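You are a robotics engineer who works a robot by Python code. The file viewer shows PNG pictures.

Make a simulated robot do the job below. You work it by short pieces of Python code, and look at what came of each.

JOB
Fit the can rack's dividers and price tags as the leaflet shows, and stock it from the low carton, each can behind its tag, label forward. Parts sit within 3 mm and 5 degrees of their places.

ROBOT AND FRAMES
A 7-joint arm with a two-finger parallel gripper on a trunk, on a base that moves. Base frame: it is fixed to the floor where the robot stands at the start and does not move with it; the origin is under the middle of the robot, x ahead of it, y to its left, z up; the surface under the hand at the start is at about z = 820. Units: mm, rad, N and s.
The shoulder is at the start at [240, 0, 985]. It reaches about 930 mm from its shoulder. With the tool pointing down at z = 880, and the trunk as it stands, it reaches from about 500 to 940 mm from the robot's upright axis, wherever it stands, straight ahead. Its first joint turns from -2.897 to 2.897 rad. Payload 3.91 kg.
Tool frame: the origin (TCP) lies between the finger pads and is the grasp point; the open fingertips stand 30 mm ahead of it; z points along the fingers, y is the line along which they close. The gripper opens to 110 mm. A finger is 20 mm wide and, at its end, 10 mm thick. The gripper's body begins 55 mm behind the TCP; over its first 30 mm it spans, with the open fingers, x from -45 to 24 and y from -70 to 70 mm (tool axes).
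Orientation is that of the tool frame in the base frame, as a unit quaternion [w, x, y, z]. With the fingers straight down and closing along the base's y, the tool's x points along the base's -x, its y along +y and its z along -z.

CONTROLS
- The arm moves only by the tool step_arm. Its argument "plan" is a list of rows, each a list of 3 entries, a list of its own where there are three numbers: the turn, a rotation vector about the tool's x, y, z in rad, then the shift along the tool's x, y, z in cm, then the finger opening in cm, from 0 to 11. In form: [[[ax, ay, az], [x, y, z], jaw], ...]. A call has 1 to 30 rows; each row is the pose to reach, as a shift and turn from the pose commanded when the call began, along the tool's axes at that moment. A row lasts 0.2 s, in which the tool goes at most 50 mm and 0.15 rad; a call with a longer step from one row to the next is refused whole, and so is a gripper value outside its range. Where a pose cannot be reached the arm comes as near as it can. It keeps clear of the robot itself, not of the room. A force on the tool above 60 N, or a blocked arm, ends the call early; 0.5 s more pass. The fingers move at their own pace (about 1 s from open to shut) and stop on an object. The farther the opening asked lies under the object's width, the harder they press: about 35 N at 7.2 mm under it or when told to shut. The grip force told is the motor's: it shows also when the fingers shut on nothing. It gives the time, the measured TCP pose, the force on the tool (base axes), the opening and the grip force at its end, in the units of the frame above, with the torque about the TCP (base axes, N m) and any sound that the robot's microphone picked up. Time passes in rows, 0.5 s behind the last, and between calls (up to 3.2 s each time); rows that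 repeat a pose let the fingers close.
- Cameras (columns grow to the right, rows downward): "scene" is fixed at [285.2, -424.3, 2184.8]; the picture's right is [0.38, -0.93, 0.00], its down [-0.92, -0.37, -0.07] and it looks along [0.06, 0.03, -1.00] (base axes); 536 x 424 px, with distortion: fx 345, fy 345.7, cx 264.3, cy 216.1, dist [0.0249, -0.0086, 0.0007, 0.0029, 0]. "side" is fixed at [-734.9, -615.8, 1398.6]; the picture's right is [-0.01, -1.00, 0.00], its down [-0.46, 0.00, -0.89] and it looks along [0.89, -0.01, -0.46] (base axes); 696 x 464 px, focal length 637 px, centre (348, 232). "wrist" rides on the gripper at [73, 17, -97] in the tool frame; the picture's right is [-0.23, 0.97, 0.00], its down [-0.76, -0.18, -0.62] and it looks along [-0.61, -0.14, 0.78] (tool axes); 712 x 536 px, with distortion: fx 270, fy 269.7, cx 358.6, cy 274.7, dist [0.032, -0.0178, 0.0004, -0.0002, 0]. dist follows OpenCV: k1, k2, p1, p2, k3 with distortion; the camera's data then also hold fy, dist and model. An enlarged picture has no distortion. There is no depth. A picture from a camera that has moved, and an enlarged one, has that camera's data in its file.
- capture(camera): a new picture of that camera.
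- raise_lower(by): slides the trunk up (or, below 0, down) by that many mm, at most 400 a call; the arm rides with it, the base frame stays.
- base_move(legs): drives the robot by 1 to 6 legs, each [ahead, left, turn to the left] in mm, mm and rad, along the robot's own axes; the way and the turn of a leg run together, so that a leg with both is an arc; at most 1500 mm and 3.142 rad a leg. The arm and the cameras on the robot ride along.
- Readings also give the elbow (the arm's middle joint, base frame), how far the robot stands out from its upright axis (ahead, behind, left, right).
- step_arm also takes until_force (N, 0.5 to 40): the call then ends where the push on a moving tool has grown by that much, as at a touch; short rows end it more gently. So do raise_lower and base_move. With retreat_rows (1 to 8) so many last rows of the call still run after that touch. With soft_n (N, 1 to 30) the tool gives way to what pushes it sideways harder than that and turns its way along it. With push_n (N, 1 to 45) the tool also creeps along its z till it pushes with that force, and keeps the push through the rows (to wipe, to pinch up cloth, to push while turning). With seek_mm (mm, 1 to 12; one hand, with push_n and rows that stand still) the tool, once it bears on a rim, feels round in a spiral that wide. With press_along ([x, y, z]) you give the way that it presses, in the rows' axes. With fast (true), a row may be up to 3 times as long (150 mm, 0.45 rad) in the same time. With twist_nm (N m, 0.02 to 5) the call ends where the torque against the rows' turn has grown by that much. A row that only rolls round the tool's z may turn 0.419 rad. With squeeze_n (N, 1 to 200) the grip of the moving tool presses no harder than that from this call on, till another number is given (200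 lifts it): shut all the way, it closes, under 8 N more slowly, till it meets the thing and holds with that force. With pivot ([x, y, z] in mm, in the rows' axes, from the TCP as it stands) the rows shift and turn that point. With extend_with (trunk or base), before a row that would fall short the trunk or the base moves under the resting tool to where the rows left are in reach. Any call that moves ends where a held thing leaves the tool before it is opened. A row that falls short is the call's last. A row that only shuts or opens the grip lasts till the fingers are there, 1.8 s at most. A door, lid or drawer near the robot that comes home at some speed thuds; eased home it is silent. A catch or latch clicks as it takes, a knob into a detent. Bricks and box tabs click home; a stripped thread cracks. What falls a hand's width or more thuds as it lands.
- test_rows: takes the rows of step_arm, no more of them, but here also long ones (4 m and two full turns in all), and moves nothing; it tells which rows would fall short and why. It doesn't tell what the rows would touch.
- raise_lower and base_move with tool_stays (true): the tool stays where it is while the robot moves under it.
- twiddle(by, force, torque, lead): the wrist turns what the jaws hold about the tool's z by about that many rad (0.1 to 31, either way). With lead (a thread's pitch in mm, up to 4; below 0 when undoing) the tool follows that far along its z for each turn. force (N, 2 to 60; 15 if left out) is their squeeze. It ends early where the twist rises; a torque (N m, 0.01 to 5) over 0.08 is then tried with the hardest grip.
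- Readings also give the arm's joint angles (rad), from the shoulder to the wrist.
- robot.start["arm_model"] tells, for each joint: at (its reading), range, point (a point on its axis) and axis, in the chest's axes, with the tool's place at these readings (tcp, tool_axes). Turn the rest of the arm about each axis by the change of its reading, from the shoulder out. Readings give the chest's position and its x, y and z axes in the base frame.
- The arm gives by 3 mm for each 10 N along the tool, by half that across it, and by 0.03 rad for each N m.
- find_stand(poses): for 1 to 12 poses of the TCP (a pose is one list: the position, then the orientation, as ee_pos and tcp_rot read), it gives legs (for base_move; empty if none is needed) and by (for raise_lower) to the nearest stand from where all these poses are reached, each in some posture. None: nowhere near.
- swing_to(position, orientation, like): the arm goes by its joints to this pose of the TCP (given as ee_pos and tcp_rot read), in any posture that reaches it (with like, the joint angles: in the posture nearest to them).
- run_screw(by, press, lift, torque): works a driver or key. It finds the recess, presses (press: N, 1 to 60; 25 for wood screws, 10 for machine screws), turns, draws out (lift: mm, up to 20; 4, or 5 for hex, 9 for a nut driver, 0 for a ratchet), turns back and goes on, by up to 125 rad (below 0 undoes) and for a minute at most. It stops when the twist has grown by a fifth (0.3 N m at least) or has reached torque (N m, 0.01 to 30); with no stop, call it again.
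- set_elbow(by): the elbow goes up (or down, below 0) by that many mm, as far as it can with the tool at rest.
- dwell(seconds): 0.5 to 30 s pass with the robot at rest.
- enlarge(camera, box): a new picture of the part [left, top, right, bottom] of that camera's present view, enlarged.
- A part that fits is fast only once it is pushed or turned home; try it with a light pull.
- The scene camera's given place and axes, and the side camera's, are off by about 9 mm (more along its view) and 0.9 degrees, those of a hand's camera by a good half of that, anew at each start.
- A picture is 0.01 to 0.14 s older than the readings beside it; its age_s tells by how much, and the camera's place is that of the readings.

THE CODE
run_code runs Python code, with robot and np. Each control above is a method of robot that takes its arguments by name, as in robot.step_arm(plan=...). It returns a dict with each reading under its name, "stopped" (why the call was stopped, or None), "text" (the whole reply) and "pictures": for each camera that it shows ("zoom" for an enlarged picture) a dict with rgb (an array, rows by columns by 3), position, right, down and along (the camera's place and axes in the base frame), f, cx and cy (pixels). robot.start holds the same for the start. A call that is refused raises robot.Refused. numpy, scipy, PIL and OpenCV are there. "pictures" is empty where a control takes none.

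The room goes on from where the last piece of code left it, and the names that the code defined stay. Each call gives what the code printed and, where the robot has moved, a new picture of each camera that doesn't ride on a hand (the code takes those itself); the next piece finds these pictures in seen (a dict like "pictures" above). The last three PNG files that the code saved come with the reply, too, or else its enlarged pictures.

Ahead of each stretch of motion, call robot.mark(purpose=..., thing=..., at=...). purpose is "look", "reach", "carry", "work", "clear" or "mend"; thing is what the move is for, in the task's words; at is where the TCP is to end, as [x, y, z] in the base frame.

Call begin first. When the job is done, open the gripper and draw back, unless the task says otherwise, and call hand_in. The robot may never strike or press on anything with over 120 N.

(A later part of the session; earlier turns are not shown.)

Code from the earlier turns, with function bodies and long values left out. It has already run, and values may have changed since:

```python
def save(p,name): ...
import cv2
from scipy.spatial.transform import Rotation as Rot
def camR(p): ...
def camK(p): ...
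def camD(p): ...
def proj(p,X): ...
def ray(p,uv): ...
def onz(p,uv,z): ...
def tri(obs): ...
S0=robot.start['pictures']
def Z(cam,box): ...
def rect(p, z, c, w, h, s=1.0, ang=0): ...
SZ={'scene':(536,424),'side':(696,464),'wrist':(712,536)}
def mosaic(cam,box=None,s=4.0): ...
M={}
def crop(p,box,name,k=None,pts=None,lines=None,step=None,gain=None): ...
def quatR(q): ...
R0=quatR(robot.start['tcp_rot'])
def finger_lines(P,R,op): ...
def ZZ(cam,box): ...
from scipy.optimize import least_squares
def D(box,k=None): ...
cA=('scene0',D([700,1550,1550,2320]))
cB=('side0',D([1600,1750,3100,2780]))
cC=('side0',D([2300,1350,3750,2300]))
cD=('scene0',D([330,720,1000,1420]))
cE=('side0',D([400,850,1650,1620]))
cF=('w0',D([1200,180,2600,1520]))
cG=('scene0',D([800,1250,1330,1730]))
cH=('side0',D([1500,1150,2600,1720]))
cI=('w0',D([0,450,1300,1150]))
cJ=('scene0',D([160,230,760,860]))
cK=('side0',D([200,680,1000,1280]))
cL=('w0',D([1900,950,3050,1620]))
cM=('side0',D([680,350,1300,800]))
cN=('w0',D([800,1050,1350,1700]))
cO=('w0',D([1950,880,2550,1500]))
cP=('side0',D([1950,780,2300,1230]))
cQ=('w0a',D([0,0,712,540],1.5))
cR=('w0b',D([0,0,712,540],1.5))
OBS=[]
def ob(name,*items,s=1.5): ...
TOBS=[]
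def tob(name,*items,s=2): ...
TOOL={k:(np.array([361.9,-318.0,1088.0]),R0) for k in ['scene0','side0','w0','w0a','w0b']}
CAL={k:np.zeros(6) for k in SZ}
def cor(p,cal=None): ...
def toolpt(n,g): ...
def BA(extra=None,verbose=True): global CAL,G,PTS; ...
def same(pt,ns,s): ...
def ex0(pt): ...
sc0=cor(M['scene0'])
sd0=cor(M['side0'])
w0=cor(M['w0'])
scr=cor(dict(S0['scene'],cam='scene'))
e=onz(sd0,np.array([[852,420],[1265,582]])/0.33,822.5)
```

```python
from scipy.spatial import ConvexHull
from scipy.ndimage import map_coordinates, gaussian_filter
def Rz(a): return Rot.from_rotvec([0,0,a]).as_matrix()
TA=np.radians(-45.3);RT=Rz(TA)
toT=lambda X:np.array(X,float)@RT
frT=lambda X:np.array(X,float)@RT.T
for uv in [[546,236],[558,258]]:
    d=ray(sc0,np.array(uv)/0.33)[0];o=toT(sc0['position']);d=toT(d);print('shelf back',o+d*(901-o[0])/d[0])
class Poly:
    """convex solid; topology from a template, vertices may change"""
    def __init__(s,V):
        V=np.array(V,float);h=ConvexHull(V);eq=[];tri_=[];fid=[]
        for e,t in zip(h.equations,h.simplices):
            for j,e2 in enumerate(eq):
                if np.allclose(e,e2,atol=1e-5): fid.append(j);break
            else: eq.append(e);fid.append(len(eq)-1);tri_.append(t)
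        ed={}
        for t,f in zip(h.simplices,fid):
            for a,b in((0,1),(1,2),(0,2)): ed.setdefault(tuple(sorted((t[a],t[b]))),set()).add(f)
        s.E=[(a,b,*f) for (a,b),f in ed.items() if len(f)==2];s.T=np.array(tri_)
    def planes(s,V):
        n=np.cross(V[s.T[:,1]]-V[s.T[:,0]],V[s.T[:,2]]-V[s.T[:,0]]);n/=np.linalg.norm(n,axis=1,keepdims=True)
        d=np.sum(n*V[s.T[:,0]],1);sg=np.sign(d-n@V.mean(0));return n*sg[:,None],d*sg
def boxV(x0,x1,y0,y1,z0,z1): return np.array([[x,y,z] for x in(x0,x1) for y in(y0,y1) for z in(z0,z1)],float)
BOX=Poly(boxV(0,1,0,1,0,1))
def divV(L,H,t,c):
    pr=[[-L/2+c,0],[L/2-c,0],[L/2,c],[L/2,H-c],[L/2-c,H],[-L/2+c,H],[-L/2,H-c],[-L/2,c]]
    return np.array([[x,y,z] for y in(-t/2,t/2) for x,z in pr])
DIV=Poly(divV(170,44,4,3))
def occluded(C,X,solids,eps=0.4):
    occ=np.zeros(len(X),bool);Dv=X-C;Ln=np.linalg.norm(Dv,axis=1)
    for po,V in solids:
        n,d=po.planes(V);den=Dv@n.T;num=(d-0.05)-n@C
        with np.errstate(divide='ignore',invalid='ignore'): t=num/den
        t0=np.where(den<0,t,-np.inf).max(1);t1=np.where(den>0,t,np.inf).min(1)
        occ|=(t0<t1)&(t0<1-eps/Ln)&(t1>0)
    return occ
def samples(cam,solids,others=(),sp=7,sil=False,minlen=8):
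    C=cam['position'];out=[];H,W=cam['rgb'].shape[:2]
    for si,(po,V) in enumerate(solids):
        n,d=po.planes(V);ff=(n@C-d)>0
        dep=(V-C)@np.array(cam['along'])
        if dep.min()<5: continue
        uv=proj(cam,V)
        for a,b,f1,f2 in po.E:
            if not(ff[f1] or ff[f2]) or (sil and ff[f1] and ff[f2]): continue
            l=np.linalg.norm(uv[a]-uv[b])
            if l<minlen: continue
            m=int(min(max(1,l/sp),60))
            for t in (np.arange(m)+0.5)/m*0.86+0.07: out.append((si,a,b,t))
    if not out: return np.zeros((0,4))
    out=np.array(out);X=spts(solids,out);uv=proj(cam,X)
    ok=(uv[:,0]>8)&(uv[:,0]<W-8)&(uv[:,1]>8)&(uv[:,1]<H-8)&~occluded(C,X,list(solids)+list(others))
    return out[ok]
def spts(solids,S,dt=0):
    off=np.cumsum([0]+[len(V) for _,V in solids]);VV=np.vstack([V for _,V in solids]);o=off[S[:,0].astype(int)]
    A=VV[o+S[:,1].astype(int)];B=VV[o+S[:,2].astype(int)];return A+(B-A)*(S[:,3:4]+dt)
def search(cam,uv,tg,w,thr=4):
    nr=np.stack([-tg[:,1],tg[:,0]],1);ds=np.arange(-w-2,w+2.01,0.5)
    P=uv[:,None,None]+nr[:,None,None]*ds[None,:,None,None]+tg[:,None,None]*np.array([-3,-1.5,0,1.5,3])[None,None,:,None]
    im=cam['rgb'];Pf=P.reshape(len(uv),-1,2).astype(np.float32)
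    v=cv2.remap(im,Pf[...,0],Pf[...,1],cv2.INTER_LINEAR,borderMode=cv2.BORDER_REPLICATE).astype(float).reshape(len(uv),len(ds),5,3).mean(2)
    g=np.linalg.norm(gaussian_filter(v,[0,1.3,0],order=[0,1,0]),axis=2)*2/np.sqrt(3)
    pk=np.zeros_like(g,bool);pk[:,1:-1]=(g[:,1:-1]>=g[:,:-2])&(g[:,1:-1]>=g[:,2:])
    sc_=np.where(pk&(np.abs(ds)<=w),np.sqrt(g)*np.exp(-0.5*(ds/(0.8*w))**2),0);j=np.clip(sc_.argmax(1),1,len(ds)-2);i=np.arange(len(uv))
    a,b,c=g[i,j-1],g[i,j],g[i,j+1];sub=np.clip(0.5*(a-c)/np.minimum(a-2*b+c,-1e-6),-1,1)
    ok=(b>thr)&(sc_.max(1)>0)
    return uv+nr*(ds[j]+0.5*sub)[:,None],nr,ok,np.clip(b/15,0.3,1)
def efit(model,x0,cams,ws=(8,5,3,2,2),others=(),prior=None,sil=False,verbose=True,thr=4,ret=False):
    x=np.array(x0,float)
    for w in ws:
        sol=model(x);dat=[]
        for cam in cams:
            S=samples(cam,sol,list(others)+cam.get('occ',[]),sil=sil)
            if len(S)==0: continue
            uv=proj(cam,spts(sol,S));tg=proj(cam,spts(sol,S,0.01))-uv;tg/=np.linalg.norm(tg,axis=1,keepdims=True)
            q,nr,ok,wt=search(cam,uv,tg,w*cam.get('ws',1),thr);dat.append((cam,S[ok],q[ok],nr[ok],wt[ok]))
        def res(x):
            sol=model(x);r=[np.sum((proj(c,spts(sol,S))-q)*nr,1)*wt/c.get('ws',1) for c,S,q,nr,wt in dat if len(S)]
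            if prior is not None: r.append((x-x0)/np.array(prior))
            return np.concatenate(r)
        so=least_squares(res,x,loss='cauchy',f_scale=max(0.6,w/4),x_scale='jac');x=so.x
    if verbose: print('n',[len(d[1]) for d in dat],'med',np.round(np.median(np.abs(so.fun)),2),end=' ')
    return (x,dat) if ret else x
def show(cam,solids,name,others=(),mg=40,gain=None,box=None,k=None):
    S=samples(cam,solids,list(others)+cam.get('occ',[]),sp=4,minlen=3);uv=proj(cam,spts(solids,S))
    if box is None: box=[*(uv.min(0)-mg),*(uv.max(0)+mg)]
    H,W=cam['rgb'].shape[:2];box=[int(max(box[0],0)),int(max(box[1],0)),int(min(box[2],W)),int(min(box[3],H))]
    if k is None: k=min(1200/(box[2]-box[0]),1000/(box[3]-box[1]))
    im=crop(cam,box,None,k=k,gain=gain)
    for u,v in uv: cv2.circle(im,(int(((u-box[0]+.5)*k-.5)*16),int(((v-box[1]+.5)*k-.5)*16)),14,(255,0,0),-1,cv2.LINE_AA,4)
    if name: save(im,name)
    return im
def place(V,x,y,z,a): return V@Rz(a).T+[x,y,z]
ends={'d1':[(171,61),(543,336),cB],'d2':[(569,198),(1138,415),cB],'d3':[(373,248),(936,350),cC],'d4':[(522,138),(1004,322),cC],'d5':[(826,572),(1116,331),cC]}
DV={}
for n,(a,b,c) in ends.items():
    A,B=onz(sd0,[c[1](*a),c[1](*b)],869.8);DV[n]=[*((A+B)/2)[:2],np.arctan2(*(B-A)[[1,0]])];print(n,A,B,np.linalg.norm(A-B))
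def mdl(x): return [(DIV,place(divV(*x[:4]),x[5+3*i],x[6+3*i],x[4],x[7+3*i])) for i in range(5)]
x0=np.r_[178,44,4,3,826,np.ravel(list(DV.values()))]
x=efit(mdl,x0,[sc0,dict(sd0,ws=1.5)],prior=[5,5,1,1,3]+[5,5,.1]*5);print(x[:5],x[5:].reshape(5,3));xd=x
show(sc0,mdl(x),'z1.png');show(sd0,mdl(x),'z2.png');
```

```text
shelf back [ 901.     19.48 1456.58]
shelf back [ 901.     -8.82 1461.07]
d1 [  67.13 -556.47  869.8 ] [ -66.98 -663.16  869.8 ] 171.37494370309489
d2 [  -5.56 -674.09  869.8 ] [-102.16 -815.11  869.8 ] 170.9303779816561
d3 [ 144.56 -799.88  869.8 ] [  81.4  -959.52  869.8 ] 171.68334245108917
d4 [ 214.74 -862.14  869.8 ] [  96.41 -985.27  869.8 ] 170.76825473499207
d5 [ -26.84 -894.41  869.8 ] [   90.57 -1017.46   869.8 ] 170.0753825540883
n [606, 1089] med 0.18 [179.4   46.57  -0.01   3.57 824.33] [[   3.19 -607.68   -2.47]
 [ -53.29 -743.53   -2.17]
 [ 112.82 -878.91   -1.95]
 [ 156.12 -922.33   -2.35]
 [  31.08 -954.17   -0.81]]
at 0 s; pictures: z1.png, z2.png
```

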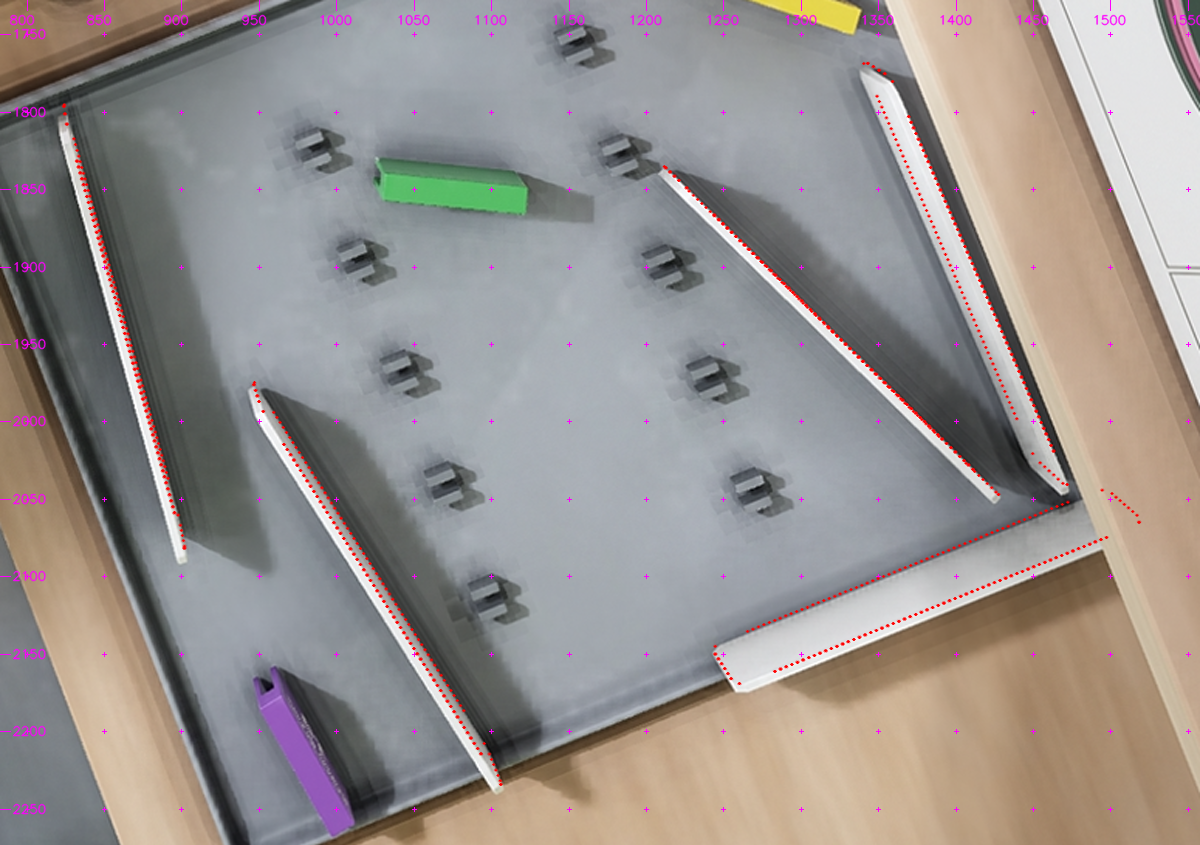

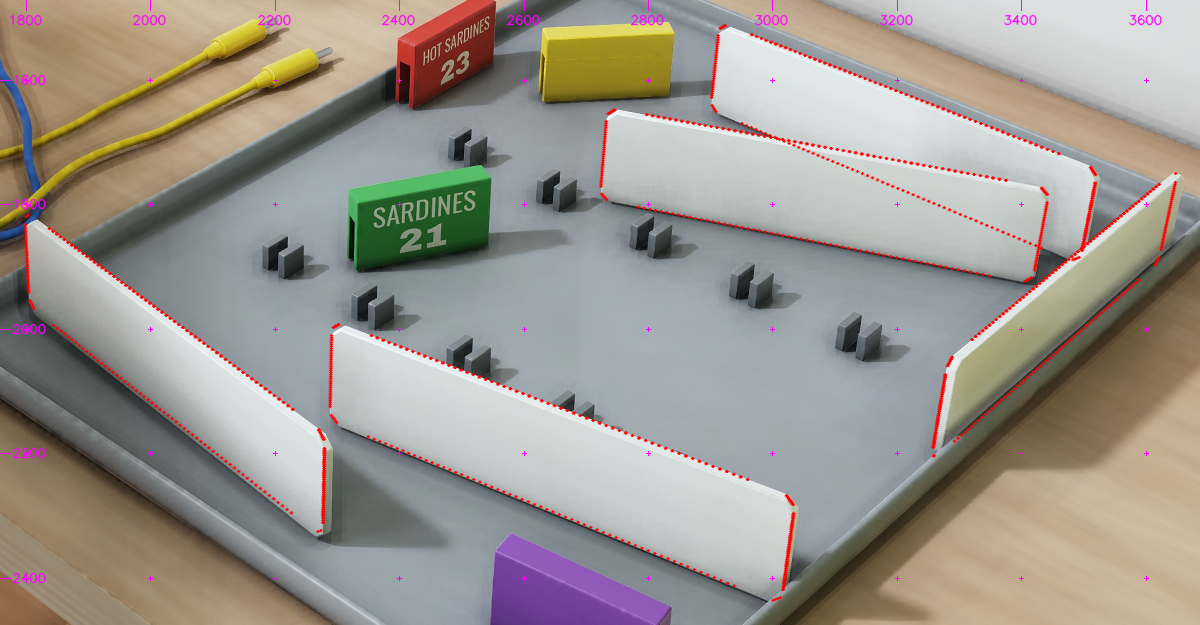

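```python
def search(cam,uv,nr,w,thr=4,pol=None):
    tg=np.stack([nr[:,1],-nr[:,0]],1);ds=np.arange(-w-2,w+2.01,0.5)
    P=uv[:,None,None]+nr[:,None,None]*ds[None,:,None,None]+tg[:,None,None]*np.array([-3,-1.5,0,1.5,3])[None,None,:,None]
    im=cam['rgb'];Pf=P.reshape(len(uv),-1,2).astype(np.float32)
    v=cv2.remap(im,Pf[...,0],Pf[...,1],cv2.INTER_LINEAR,borderMode=cv2.BORDER_REPLICATE).astype(float).reshape(len(uv),len(ds),5,3).mean(2)
    gv=gaussian_filter(v,[0,1.3,0],order=[0,1,0])*2
    g=np.linalg.norm(gv,axis=2)/np.sqrt(3) if pol is None else np.maximum(-gv@(np.array(pol)/np.linalg.norm(pol))/np.sqrt(3),0)
    pk=np.zeros_like(g,bool);pk[:,1:-1]=(g[:,1:-1]>=g[:,:-2])&(g[:,1:-1]>=g[:,2:])
    sc_=np.where(pk&(np.abs(ds)<=w),np.sqrt(g)*np.exp(-0.5*(ds/(0.8*w))**2),0);j=np.clip(sc_.argmax(1),1,len(ds)-2);i=np.arange(len(uv))
    a,b,c=g[i,j-1],g[i,j],g[i,j+1];sub=np.clip(0.5*(a-c)/np.minimum(a-2*b+c,-1e-6),-1,1)
    ok=(b>thr)&(sc_.max(1)>0)
    return uv+nr*(ds[j]+0.5*sub)[:,None],ok,np.clip(b/15,0.3,1)
def measure(cam,sol,w,others=(),sil=False,thr=4,pol=None,sp=7):
    S=samples(cam,sol,list(others)+cam.get('occ',[]),sil=sil,sp=sp)
    if len(S)==0: return None
    uv=proj(cam,spts(sol,S));tg=proj(cam,spts(sol,S,0.01))-uv;tg/=np.linalg.norm(tg,axis=1,keepdims=True);nr=np.stack([-tg[:,1],tg[:,0]],1)
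    cen=proj(cam,np.array([V.mean(0) for _,V in sol]))[S[:,0].astype(int)];nr*=np.where(np.sum((uv-cen)*nr,1)<0,-1,1)[:,None]
    q,ok,wt=search(cam,uv,nr,w*cam.get('ws',1),thr,pol)
    return (cam,S[ok],q[ok],nr[ok],wt[ok]) if ok.any() else None
def efit(model,x0,cams,ws=(8,5,3,2,2),others=(),prior=None,sil=False,verbose=True,thr=4,ret=False,pol=None):
    x=np.array(x0,float);x0=x.copy()
    for w in ws:
        sol=model(x);dat=[d for d in(measure(c,sol,w,others,sil,thr,pol) for c in cams) if d is not None]
        def res(x):
            sol=model(x);r=[np.sum((proj(c,spts(sol,S))-q)*nr,1)*wt/c.get('ws',1) for c,S,q,nr,wt in dat]
            if prior is not None: r.append((x-x0)/np.array(prior))
            return np.concatenate(r)
        so=least_squares(res,x,loss='cauchy',f_scale=max(0.6,w/4),x_scale='jac');x=so.x
    if verbose: print('n',[len(d[1]) for d in dat],'med',np.round(np.median(np.abs(so.fun)),2),end=' ')
    return (x,dat) if ret else x
x=efit(mdl,x0,[sc0,dict(sd0,ws=1.5)],prior=[5,5,1,1,3]+[5,5,.1]*5,sil=True,pol=[1,1,1]);print(x[:5],x[5:].reshape(5,3));xd=x
show(sc0,mdl(x),'z1.png');show(sd0,mdl(x),'z2.png');
TG={}
for n,a,b,pol in [('green','gr2','gr1',[-1,2,-1]),('purple','pu1',None,[0,-1,1]),('yellow','ye2','ye1',[1,1,-2]),('red','re2','re1',[2,-1,-1])]:
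    A=PTS[a];B=PTS[b] if b else onz(sd0,cB[1](764,486),859.6)[0]
    u=(B-A)/np.linalg.norm(B-A);nrm=np.array([-u[1],u[0],0]);nrm*=np.sign(nrm@(A-sd0['position']))
    c=(A+B)/2+nrm*5.7
    m=lambda x:[(BOX,place(boxV(-x[3]/2,x[3]/2,-x[4]/2,x[4]/2,x[5],x[6]),x[0],x[1],0,x[2]))]
    x=efit(m,[c[0],c[1],np.arctan2(u[1],u[0]),59,11.5,825,859.6],[sc0,dict(sd0,ws=1.5)],sil=True,pol=pol,prior=[5,5,.1,3,2,3,3]);print(n,x);TG[n]=x
```

```text
n [404, 691] med 0.12 [178.58  43.74   3.86   3.53 827.16] [[  -1.91 -609.23   -2.47]
 [ -55.83 -744.01   -2.17]
 [ 110.77 -878.41   -1.95]
 [ 153.43 -922.41   -2.35]
 [  29.38 -955.17   -0.81]]
n [30, 64] med 0.02 green [ 105.71 -712.65   -1.27   58.92   10.97  826.67  859.89]
n [23, 102] med 0.02 purple [-129.37 -743.05    0.92   58.42   10.63  827.3   860.39]
n [31, 89] med 0.04 yellow [ 231.09 -810.61   -1.5    59.41    9.25  826.87  860.84]
n [31, 75] med 0.09 red [ 244.4  -738.2    -0.79   58.91   10.86  826.82  859.76]
at 0 s; pictures: z1.png, z2.png
```

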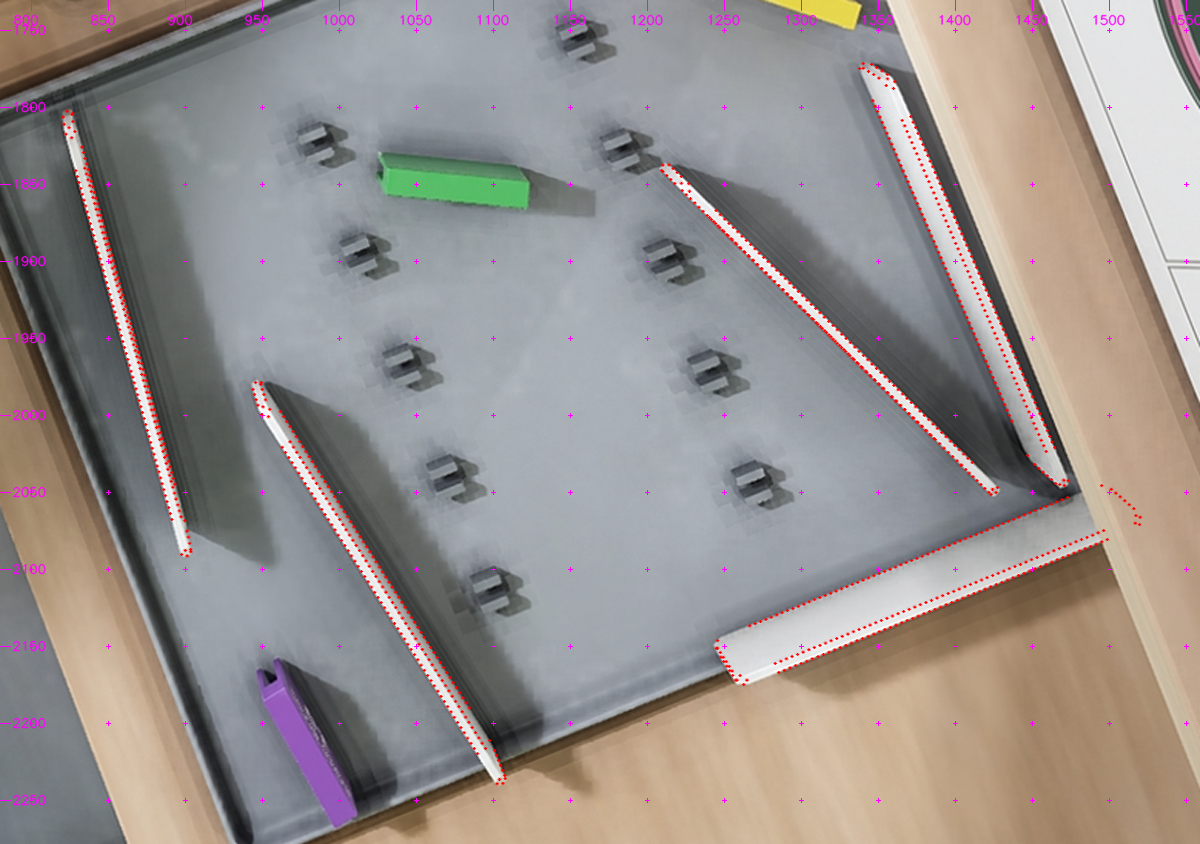

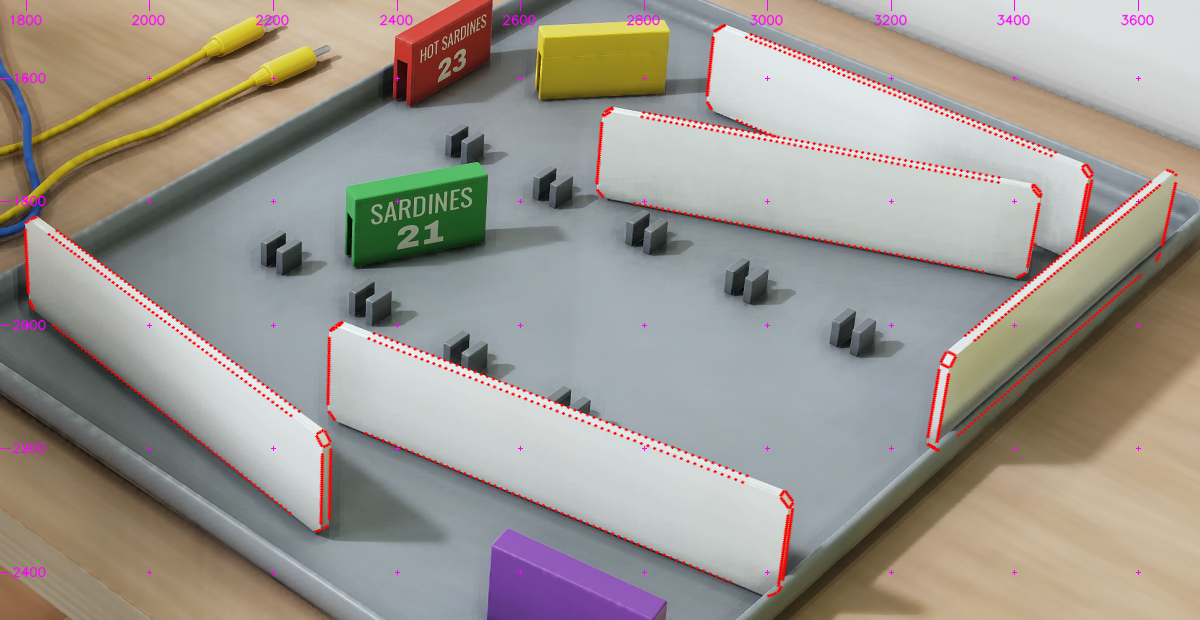

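```python
src=np.float32([cP[1](208,104),cP[1](663,255),cP[1](523,628),cP[1](77,462)])
Wd,Dp=312,187.6;s=3.5;m0=20
dst=np.float32([[0,0],[Wd,0],[Wd,Dp],[0,Dp]])*s+m0*s
Hh=cv2.getPerspectiveTransform(src,dst)
lf=cv2.warpPerspective(M['side0']['rgb'],Hh,(int((Wd+2*m0)*s),int((Dp+2*m0)*s)),flags=cv2.INTER_CUBIC)
crop({'rgb':lf},[0,0,2000,2000],'z1.png',k=1,step=70)
print(np.linalg.norm(PTS['lfA']-PTS['lfB']),np.linalg.norm(PTS['lfA']-PTS['lfC']))
# rack frame: x into the bench (front to back), y to the left
RP=dict(x=0,y=0,a=TA,p=73.5,Li=180,tw=4,W=312,zf=826.5,zb=871.3,zr=856.3,dr=6,tr=3.5,g=4.8,z0=822.5)
c=(PTS['rkBL']+PTS['rkFR'])/2;RP['x'],RP['y']=c[:2];RP['a']=np.radians(-45.16)
def rack(P,parts='all'):
    S=[];h=P['Li']/2;w=P['W']/2
    S.append(boxV(h,h+P['tw'],-w,w,P['z0'],P['zb']));S.append(boxV(-h-P['tw'],-h,-w,w,P['z0'],P['zr']));S.append(boxV(-h,h,-w,w,P['z0'],P['zf']))
    for i in range(5):
        yc=(i-2)*P['p']
        for sg in(1,-1):
            y0,y1=sorted([yc+sg*P['g']/2,yc+sg*(P['g']/2+P['tr'])])
            S.append(boxV(h-P['dr'],h,y0,y1,P['zf'],P['zb']-P.get('dz',0)));S.append(boxV(-h,-h+P['dr'],y0,y1,P['zf'],P['zr']-P.get('dz',0)))
    return [(BOX,place(V,P['x'],P['y'],0,P['a'])) for V in S]
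show(sd0,rack(RP),'z2.png',box=[250,760,900,1260],gain=0.7);show(w0,rack(RP),'z3.png',box=[2400,950,3000,1450],gain=0.7);
```

```text
89.50986909045832 54.22048677867688
at 0 s; pictures: z1.png, z2.png, z3.png
```

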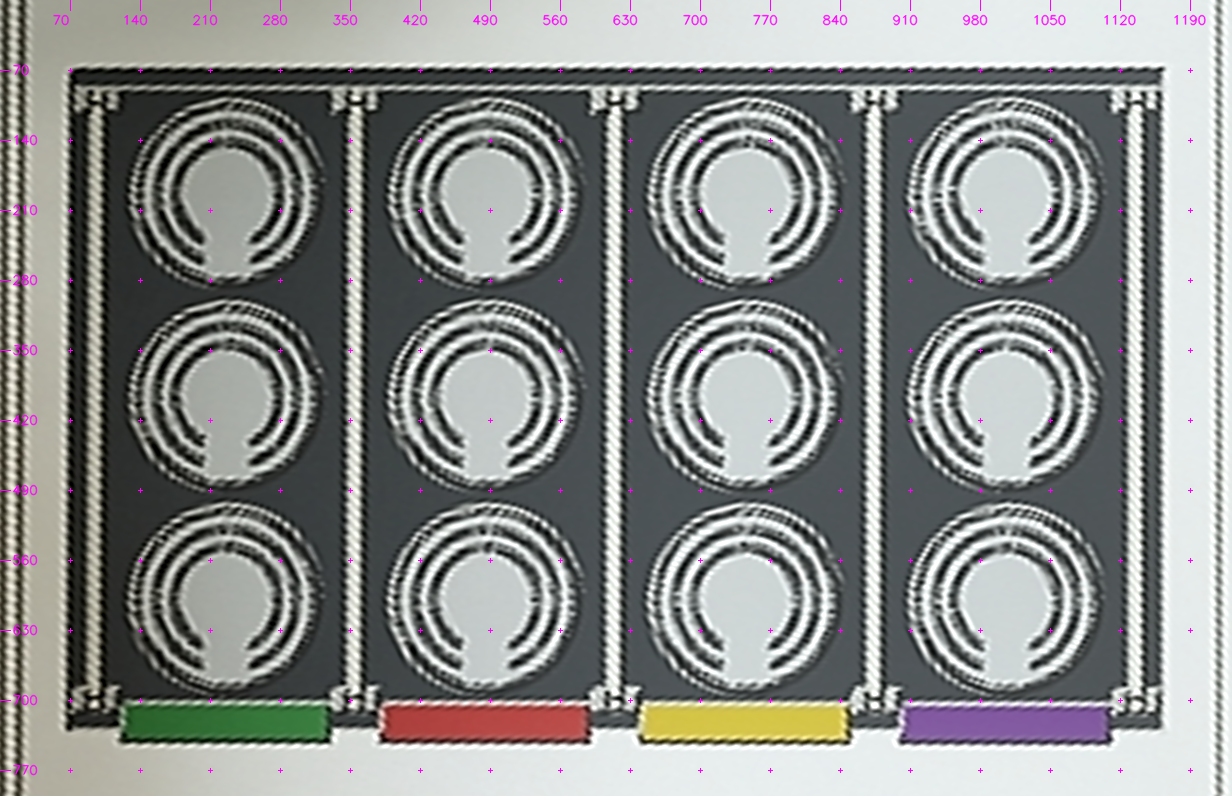

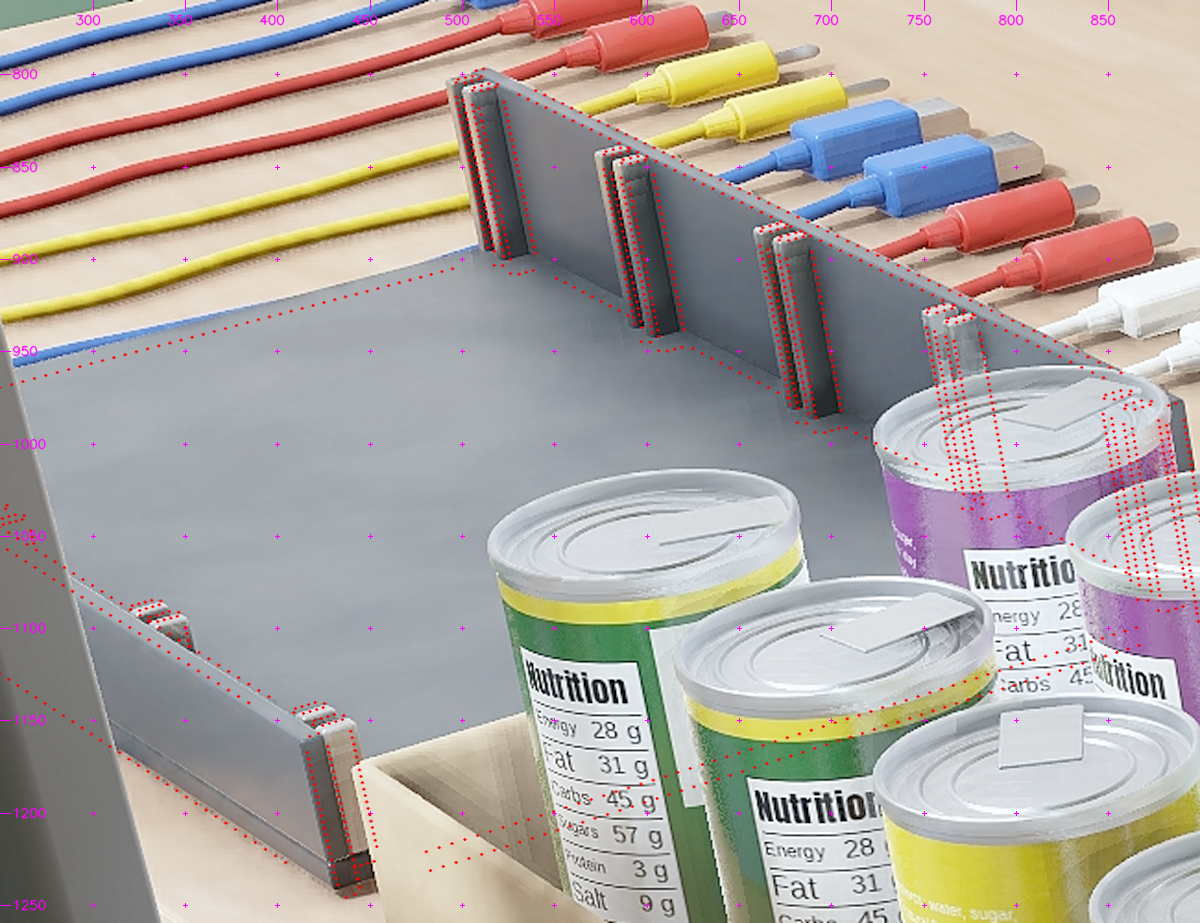

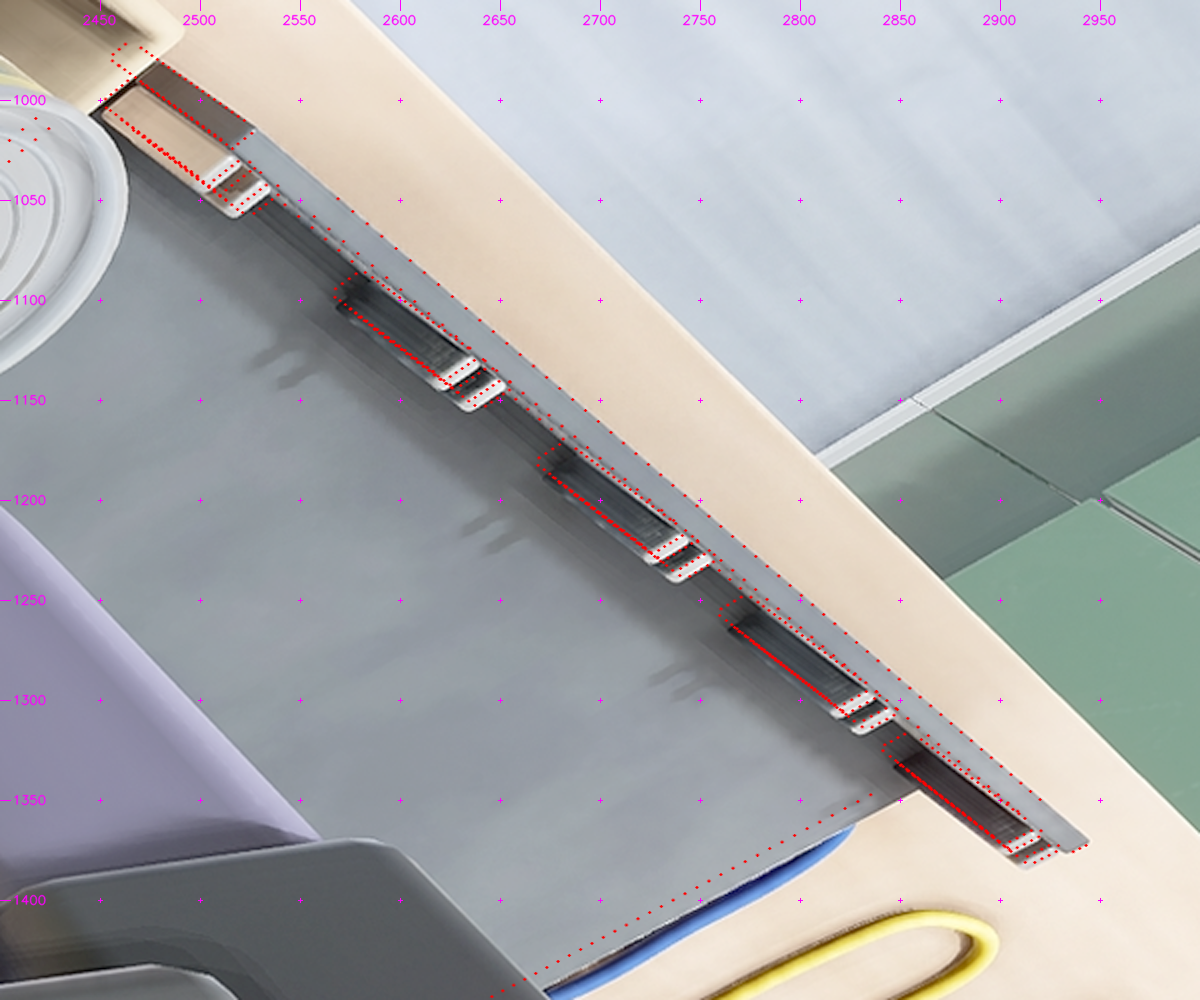

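```python
RP.update(zf=830.3,z0=824,p=74.2,Li=180,tw=4.2,dr=6.5,tr=3,g=5,dz=0.3)
def cylV(x,y,z0,z1,r,n=24): 
    a=np.arange(n)*2*np.pi/n;return np.array([[x+r*np.cos(t),y+r*np.sin(t),z] for z in(z0,z1) for t in a])
CYL=Poly(cylV(0,0,0,1,1))
# lid centres picked in the side view
lid={'G1':(191,186),'G2':(289,243),'Y1':(396,307),'P1':(511,375),'P2':(388,128),'P3':(490,183),'G3':(600,241),'Y2':(720,304),'R1':(571,79),'R2':(676,129),'Y3':(789,182),'R3':(911,241)}
for n,(sx,sy) in {'R1':(498,177),'R2':(558,336),'Y3':(619,492),'R3':(680,649),'P2':(339,242)}.items():
    print(n,tri([(sd0,cE[1](*lid[n])),(sc0,cD[1](sx,sy))]))
def circle_fit(x0,cams,ws=(6,4,2,2),fix=None,pol=None,others=(),n=120):
    x=np.array(x0,float);x0=x.copy();a=np.arange(n)*2*np.pi/n
    pts=lambda x,a:np.c_[x[0]+x[3]*np.cos(a),x[1]+x[3]*np.sin(a),np.full(len(a),x[2])]
    for w in ws:
        dat=[]
        for c in cams:
            X=pts(x,a);uv=proj(c,X);tg=proj(c,pts(x,a+.01))-uv;tg/=np.linalg.norm(tg,axis=1,keepdims=True);nr=np.c_[-tg[:,1],tg[:,0]]
            nr*=np.sign(np.sum((uv-proj(c,x[:3]))*nr,1))[:,None]
            H,W=c['rgb'].shape[:2]
            v=(X-c['position'])[:,:2];far=np.sum(v*np.c_[np.cos(a),np.sin(a)],1)>0
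            ok=far&(uv[:,0]>8)&(uv[:,0]<W-8)&(uv[:,1]>8)&(uv[:,1]<H-8)&~occluded(c['position'],X,list(others)+c.get('occ',[]))
            if ok.sum()<5: continue
            q,ok2,wt=search(c,uv[ok],nr[ok],w*c.get('ws',1),5,pol);dat.append((c,a[ok][ok2],q[ok2],nr[ok][ok2],wt[ok2]))
        res=lambda x:np.concatenate([np.sum((proj(c,pts(x,aa))-q)*nr,1)*wt/c.get('ws',1) for c,aa,q,nr,wt in dat]+[(x-x0)/np.array(fix or [5,5,3,1])])
        so=least_squares(res,x,loss='cauchy',f_scale=max(.6,w/4));x=so.x
    return x,np.median(np.abs(so.fun)),[len(d[1]) for d in dat]
```

```text
R1 (array([ 597.6 , -232.77,  907.87]), [array([-1.,  0.]), array([0.6, 0.1])])
R2 (array([ 541.92, -284.79,  908.73]), [array([-0.5,  0. ]), array([0.2, 0. ])])
Y3 (array([ 488.18, -336.32,  909.13]), [array([-0.1,  0. ]), array([0., 0.])])
R3 (array([ 434.54, -387.75,  908.77]), [array([-0.,  0.]), array([0., 0.])])
P2 (array([ 542.93, -179.7 ,  910.03]), [array([-0.6, -0. ]), array([0.3, 0. ])])
at 0 s; pictures: none, as the robot has not moved
```

```python
CAN={n:onz(sd0,cE[1](*v),909)[0] for n,v in lid.items()}
def can_occ(skip=None): return [(CYL,cylV(*CAN[m][:2],826,909,27.3)) for m in CAN if m!=skip]
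for n in CAN:
    cams=[dict(sd0,ws=1.3)]+([w0] if n not in('P2',) else [])+([sc0] if n in('R1','R2','Y3','R3','P2') else [])
    x,md,cnt=circle_fit([*CAN[n],27],cams,others=can_occ(n),fix=[3,3,1,1]);print(n,x,round(md,2),cnt,toT(x[:3]));CAN[n]=x[:3]
def lidsheet(cam,names,name,s=4,ang=TA):
    ims=[]
    for n in names:
        im=rect(cam,CAN[n][2]-1,CAN[n],66,66,s,ang).copy();im=np.clip((im.astype(float)-130)*2,0,255).astype(np.uint8);cv2.putText(im,n,(3,16),0,.6,(255,0,0),2);cv2.circle(im,(33*s,33*s),2,(255,0,0),-1);ims.append(im)
    while len(ims)%4: ims.append(ims[0]*0)
    save(np.vstack([np.hstack(ims[i:i+4]) for i in range(0,len(ims),4)]),name)
order=['R1','R2','Y3','R3','P2','P3','G3','Y2','G1','G2','Y1','P1']
lidsheet(sd0,order,'z1.png');lidsheet(w0,order,'z2.png')
keys=['x','y','a','p','Li','tw','W','zf','zb','zr','dr','tr','g']
x=efit(lambda x:rack(dict(RP,**dict(zip(keys,x)))),[RP[k] for k in keys],[sc0,sd0,w0],ws=(3,2,2),others=can_occ(),prior=[2,2,.01,.5,1,.5,1,1,1,1,1,.5,.5])
RP.update(zip(keys,x));print({k:round(float(v),3) for k,v in RP.items()},toT([RP['x'],RP['y'],0]))
show(sc0,rack(RP),'z3.png',gain=0.7);
```

```text
G1 [ 492.08 -124.69  909.07   26.68] 0.17 [61, 45] [434.76 262.07 909.07]
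G2 [ 438.22 -176.84  908.97   27.41] 0.22 [51, 47] [433.94 187.1  908.97]
Y1 [ 384.22 -227.84  909.38   26.97] 0.13 [60, 69] [432.21 112.84 909.38]
P1 [ 330.56 -279.04  909.27   26.98] 0.12 [61, 83] [430.85  38.69 909.27]
P2 [ 543.54 -178.97  909.12   26.91] 0.13 [60, 63] [509.53 260.46 909.12]
P3 [ 490.06 -230.73  908.99   27.2 ] 0.18 [61, 59] [508.7  186.04 908.99]
G3 [ 436.27 -282.19  909.25   26.97] 0.16 [61, 66] [507.45 111.61 909.25]
Y2 [ 382.46 -333.43  909.28   27.  ] 0.12 [61, 71] [506.02  37.32 909.28]
R1 [ 595.66 -233.25  908.14   27.01] 0.26 [60, 61, 63] [584.78 259.32 908.14]
R2 [ 541.78 -285.12  909.04   27.27] 0.37 [61, 65, 63] [583.75 184.55 909.04]
Y3 [ 488.13 -336.06  909.05   27.05] 0.28 [61, 65, 65] [582.22 110.58 909.05]
R3 [ 434.18 -387.61  909.23   27.08] 0.3 [61, 66, 67] [580.91  35.97 909.23]
n [423, 548, 608] med 0.38 {'x': 694.048, 'y': 1.335, 'a': -0.788, 'p': 74.411, 'Li': 179.514, 'tw': 4.746, 'W': 312.31, 'zf': 829.764, 'zb': 871.434, 'zr': 855.672, 'dr': 6.692, 'tr': 3.712, 'g': 5.037, 'z0': 824.0, 'dz': 0.3} [487.24 494.27   0.  ]
at 0 s; pictures: z1.png, z2.png, z3.png
```

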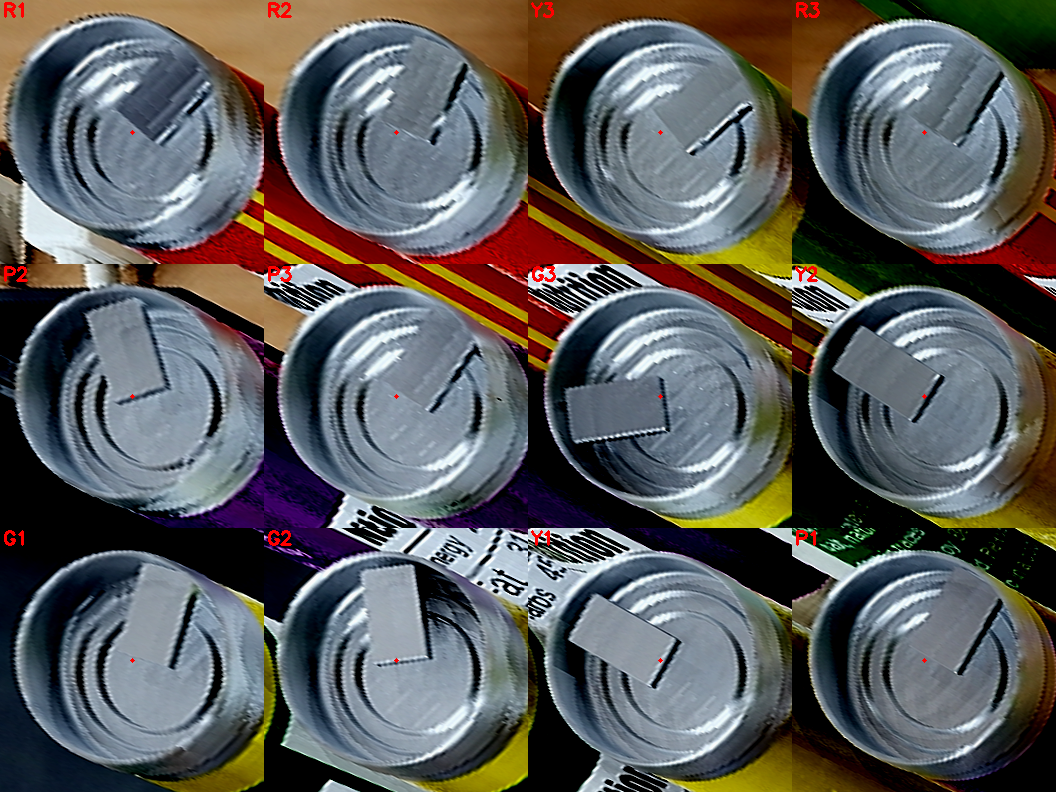

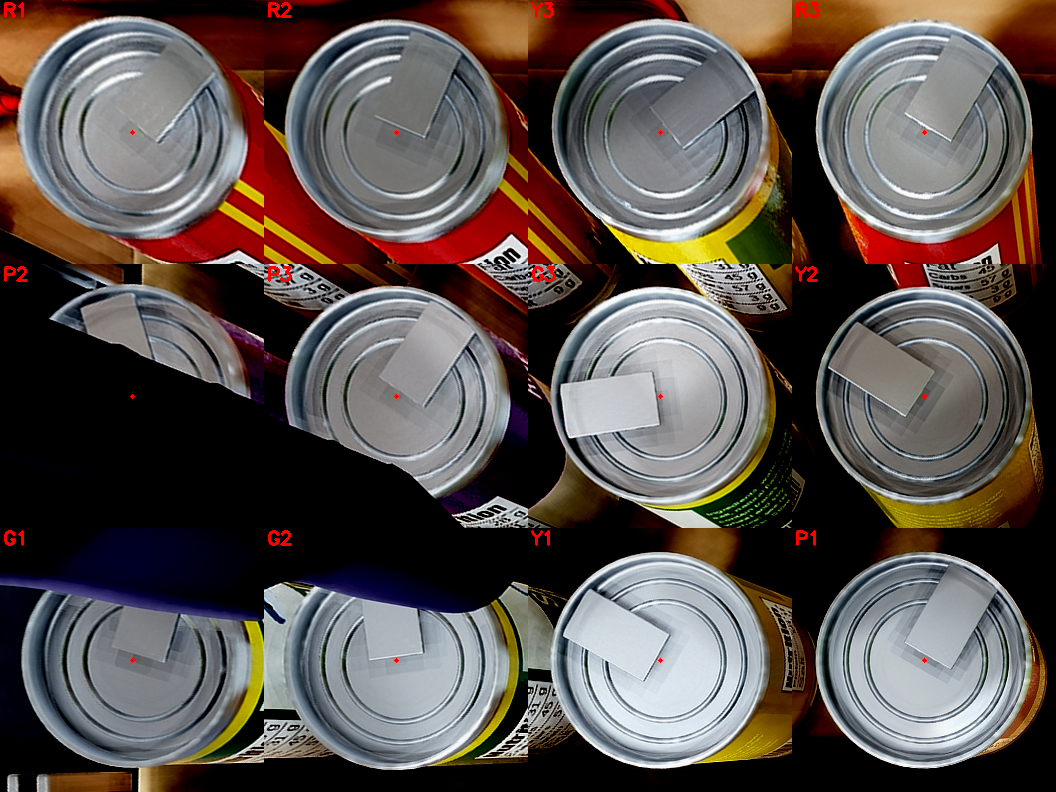

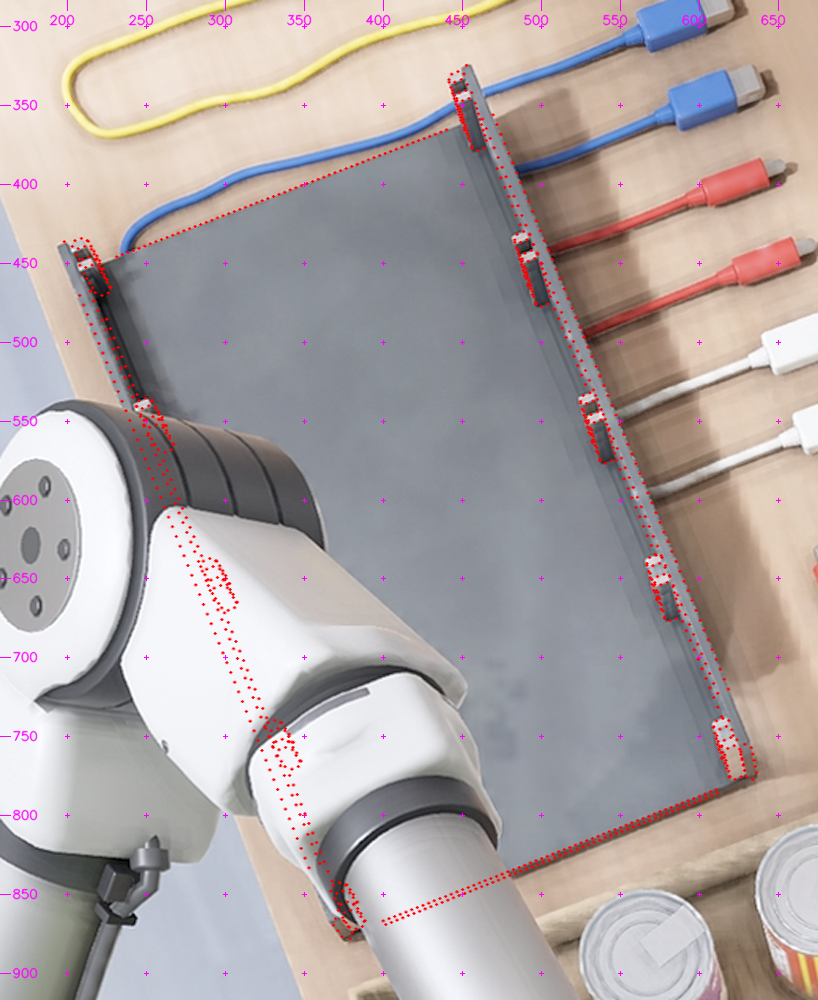

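```python
AM=robot.start['arm_model']
AP=np.array(AM['point']);AA=np.array(AM['axis']);AA/=np.linalg.norm(AA,axis=1,keepdims=True);AQ=np.array(AM['at']);AR=np.array(AM['range'])
def fk(q,chest=None,caxes=None,full=False):
    R=np.eye(3);t=np.zeros(3);pts=[]
    for i in range(7):
        pts.append(R@AP[i]+t)
        Ri=Rot.from_rotvec(AA[i]*(q[i]-AQ[i])).as_matrix();t=t+R@(AP[i]-Ri@AP[i]);R=R@Ri
    P=R@np.array(AM['tcp'])+t;Rt=R@np.array(AM['tool_axes']).T;pts=np.array(pts)
    if chest is not None:
        C=np.array(caxes).T;P=C@P+chest;Rt=C@Rt;pts=pts@C.T+chest
    return (P,Rt,pts) if full else (P,Rt)
P,Rt,pts=fk([0,1.57,0,0.035,0,1.57,0],full=True);print(P,Rt,pts)
for q4 in(0.035,.2,.4,.6,1.0,2.0,2.565):
    pts=fk([0,1.57,0,q4,0,1.57,0],full=True)[2];print(q4,np.linalg.norm(pts[5]-pts[1]))
def Rdown(psi): return Rz(psi)@np.diag([1.,-1,-1])
def R2q(R): q=Rot.from_matrix(R).as_quat();return [float(q[3]),*map(float,q[:3])]
def pose(P,psi): return [*map(float,P),*R2q(Rdown(psi))]
DVp={f'd{i+1}':xd[5+3*i:8+3*i] for i in range(5)}
for n,v in DVp.items(): print(n,toT([*v[:2],0]),np.degrees(v[2]-TA))
for n,v in TG.items(): print(n,toT([*v[:2],0]),np.degrees(v[2]-TA))
def rk(x,y,z): return np.array([RP['x'],RP['y'],0])+Rz(RP['a'])@[x,y,z]
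poses=[pose([*v[:2],880],v[2]) for v in DVp.values()]+[pose(rk(0,(i-2)*RP['p'],880),RP['a']+np.pi) for i in range(5)]
for sel in([0,1,2,3,4,5,6,7,8,9],[3,4,5,6],[2,3,4,5,6,7],[0,1,2,7,8,9],[0,1,8,9]):
    r=robot.find_stand(poses=[poses[i] for i in sel]);print(sel,r['text'])
```

```text
[814.17   0.11 216.97] [[ 1.    0.   -0.03]
 [-0.    1.    0.  ]
 [ 0.03 -0.    1.  ]] [[100.     0.   100.  ]
 [100.     0.     0.  ]
 [207.95  -0.03  -0.1 ]
 [460.04  -0.03  34.95]
 [576.39   0.07   3.65]
 [821.05   0.06  12.08]
 [818.7    0.07  82.04]]
0.035 721.1526657058204
0.2 723.466011916868
0.4 719.6732413613195
0.6 708.6897336843037
1.0 665.6602322280173
2.0 448.3134751377972
2.565 272.2585568809736
d1 [ 431.7  -429.88    0.  ] -96.45655065799639
d2 [ 489.57 -563.02    0.  ] -79.22086823706384
d3 [ 702.29 -539.14    0.  ] -66.49119441183208
d4 [ 763.57 -539.76    0.  ] -89.0774606727628
d5 [ 699.6  -650.98    0.  ] -0.995771389398061
green [ 580.91 -426.14    0.  ] -27.73446912665498
purple [ 437.17 -614.61    0.  ] 97.8710366250895
yellow [ 738.72 -405.92    0.  ] -40.74672238252898
red [ 696.63 -345.52    0.  ] 0.2696431758163839
[0, 1, 2, 3, 4, 5, 6, 7, 8, 9] legs: None
by: None
[3, 4, 5, 6] legs: [[-150.0, -150.0, 0.0], [0.0, 0.0, -0.524]]
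by: 100.0
[2, 3, 4, 5, 6, 7] legs: None
by: None
[0, 1, 2, 7, 8, 9] legs: None
by: None
[0, 1, 8, 9] legs: [[0.0, 0.0, -0.524]]
by: 100.0
at 0 s; pictures: scene, side
```

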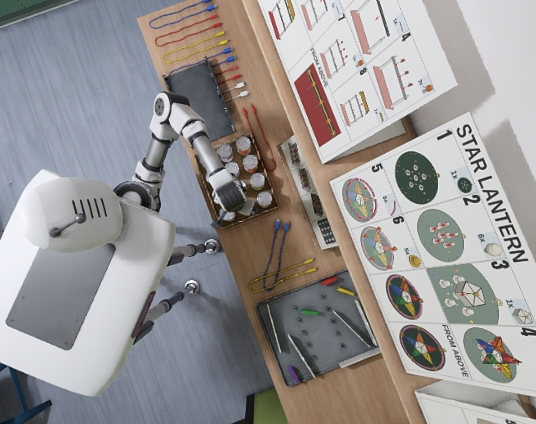

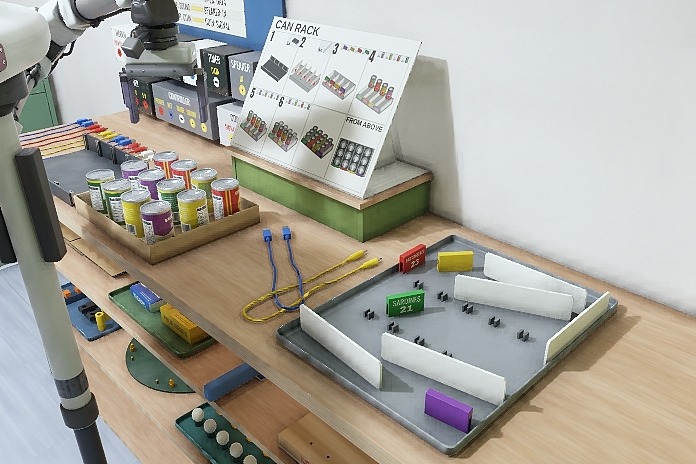

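```python
LOG=[]
MOUNT_R=camR(S0['wrist'])@R0   # camera axes in tool axes (rows)
MOUNT_P=R0.T@(S0['wrist']['position']-np.array([361.9,-318.0,1088.0]))
def rd(r,p=True):
    global LAST
    LAST=r;LOG.append({k:v for k,v in r.items() if k!='pictures'})
    R=quatR(r['tcp_rot']);psi=np.arctan2(R[1,0],R[0,0]);tilt=Rot.from_matrix(Rdown(psi).T@R).as_rotvec()
    if p: print('t',r['t'],'stop',r['stopped'],'T',toT(r['ee_pos']),'psiT %.2f'%np.degrees((psi-TA+np.pi)%(2*np.pi)-np.pi),'tilt',np.degrees(tilt[:2]),'F_T',toT(r['force']),'tq_T',toT(r['wrist_torque']),'open',r['opening'],'grip',r['gripper_force'],'\n   q',np.array(r['joint angles']),'elbowT',toT(r['elbow']),'chestT',toT(r['chest position']),{k:v for k,v in r.items() if 'sound' in k or 'heard' in k or 'mean' in k})
    return r
robot.mark(purpose='reach',thing='divider',at=[float(v) for v in frT([365,-460,1087])])
r=rd(robot.base_move(legs=[[-52,-136,float(TA)]]));print(r['text'])
r=rd(robot.raise_lower(by=120,tool_stays=True));print(r['text'])
w=robot.capture(camera='wrist')['pictures']['wrist'];save(w,'w.png')
Rc=camR(w).T@MOUNT_R;print('cam-derived',w['position']-Rc@MOUNT_P,R2q(Rc),'fk',fk(r['joint angles'],np.array(r['chest position']),r['chest axes'])[0])
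```

```text
t 2.5 stop None T [ 370.66 -457.4  1086.6 ] psiT -179.47 tilt [0. 0.] F_T [0.28 0.28 0.3 ] tq_T [-0.01 -0.01 -0.02] open 110.1 grip 0.0 
   q [0.01 2.06 0.98 1.96 0.87 1.85 0.91] elbowT [ 556.9  -169.97 1169.3 ] chestT [ 145.7 -140.8  984. ] {}
t: 2.5
ee_pos: [-64.4, -585.2, 1086.6]
tcp_rot: [0.0, 0.381, 0.925, 0.0]
force: [0.4, 0.0, 0.3]
wrist_torque: [-0.01, 0.0, -0.02]
opening: 110.1
gripper_force: 0.0
joint angles: [0.014, 2.056, 0.977, 1.963, 0.869, 1.854, 0.909]
elbow: [270.9, -515.4, 1169.3]
trunk travel left (down, up): [-500.0, 182.0]
robot x, y, heading: [-98.7, -103.1, -0.781]
stands out: [627.0, 340.0, 340.0, 388.0]
chest position: [2.4, -202.6, 984.0]
chest axes: [[0.7106, -0.7036, -0.0002], [0.7036, 0.7106, -0.0003], [0.0003, 0.0001, 1.0]]
t 4.9 stop None T [ 370.52 -456.98 1085.7 ] psiT -179.47 tilt [0. 0.] F_T [-0.78 -0.22  0.4 ] tq_T [ 0.04  0.01 -0.01] open 110.1 grip 0.1 
   q [-0.01  1.92  1.17  2.2   1.05  1.67  0.85] elbowT [ 579.1  -169.29 1239.  ] chestT [ 144.92 -141.02 1102.8 ] {}
t: 4.9
ee_pos: [-64.2, -584.8, 1085.7]
tcp_rot: [0.0, 0.381, 0.925, 0.0]
force: [-0.7, 0.4, 0.4]
wrist_torque: [0.03, -0.02, -0.01]
opening: 110.1
gripper_force: 0.1
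joint angles: [-0.009, 1.92, 1.169, 2.203, 1.054, 1.665, 0.85]
elbow: [287.0, -530.7, 1239.0]
trunk travel left (down, up): [-620.0, 62.0]
robot x, y, heading: [-98.9, -103.2, -0.781]
stands out: [651.0, 340.0, 340.0, 388.0]
chest position: [1.7, -202.2, 1102.8]
chest axes: [[0.7103, -0.7038, 0.0], [0.7038, 0.7103, 0.0], [0.0, 0.0, 1.0]]
cam-derived [ -65.33 -586.04 1087.17] [-0.00016110121121383302, 0.38030394752284213, 0.92486153596185, 0.0001443718494761541] fk [ -64.59 -584.18 1085.26]
at 5 s; pictures: scene, side, w.png
```

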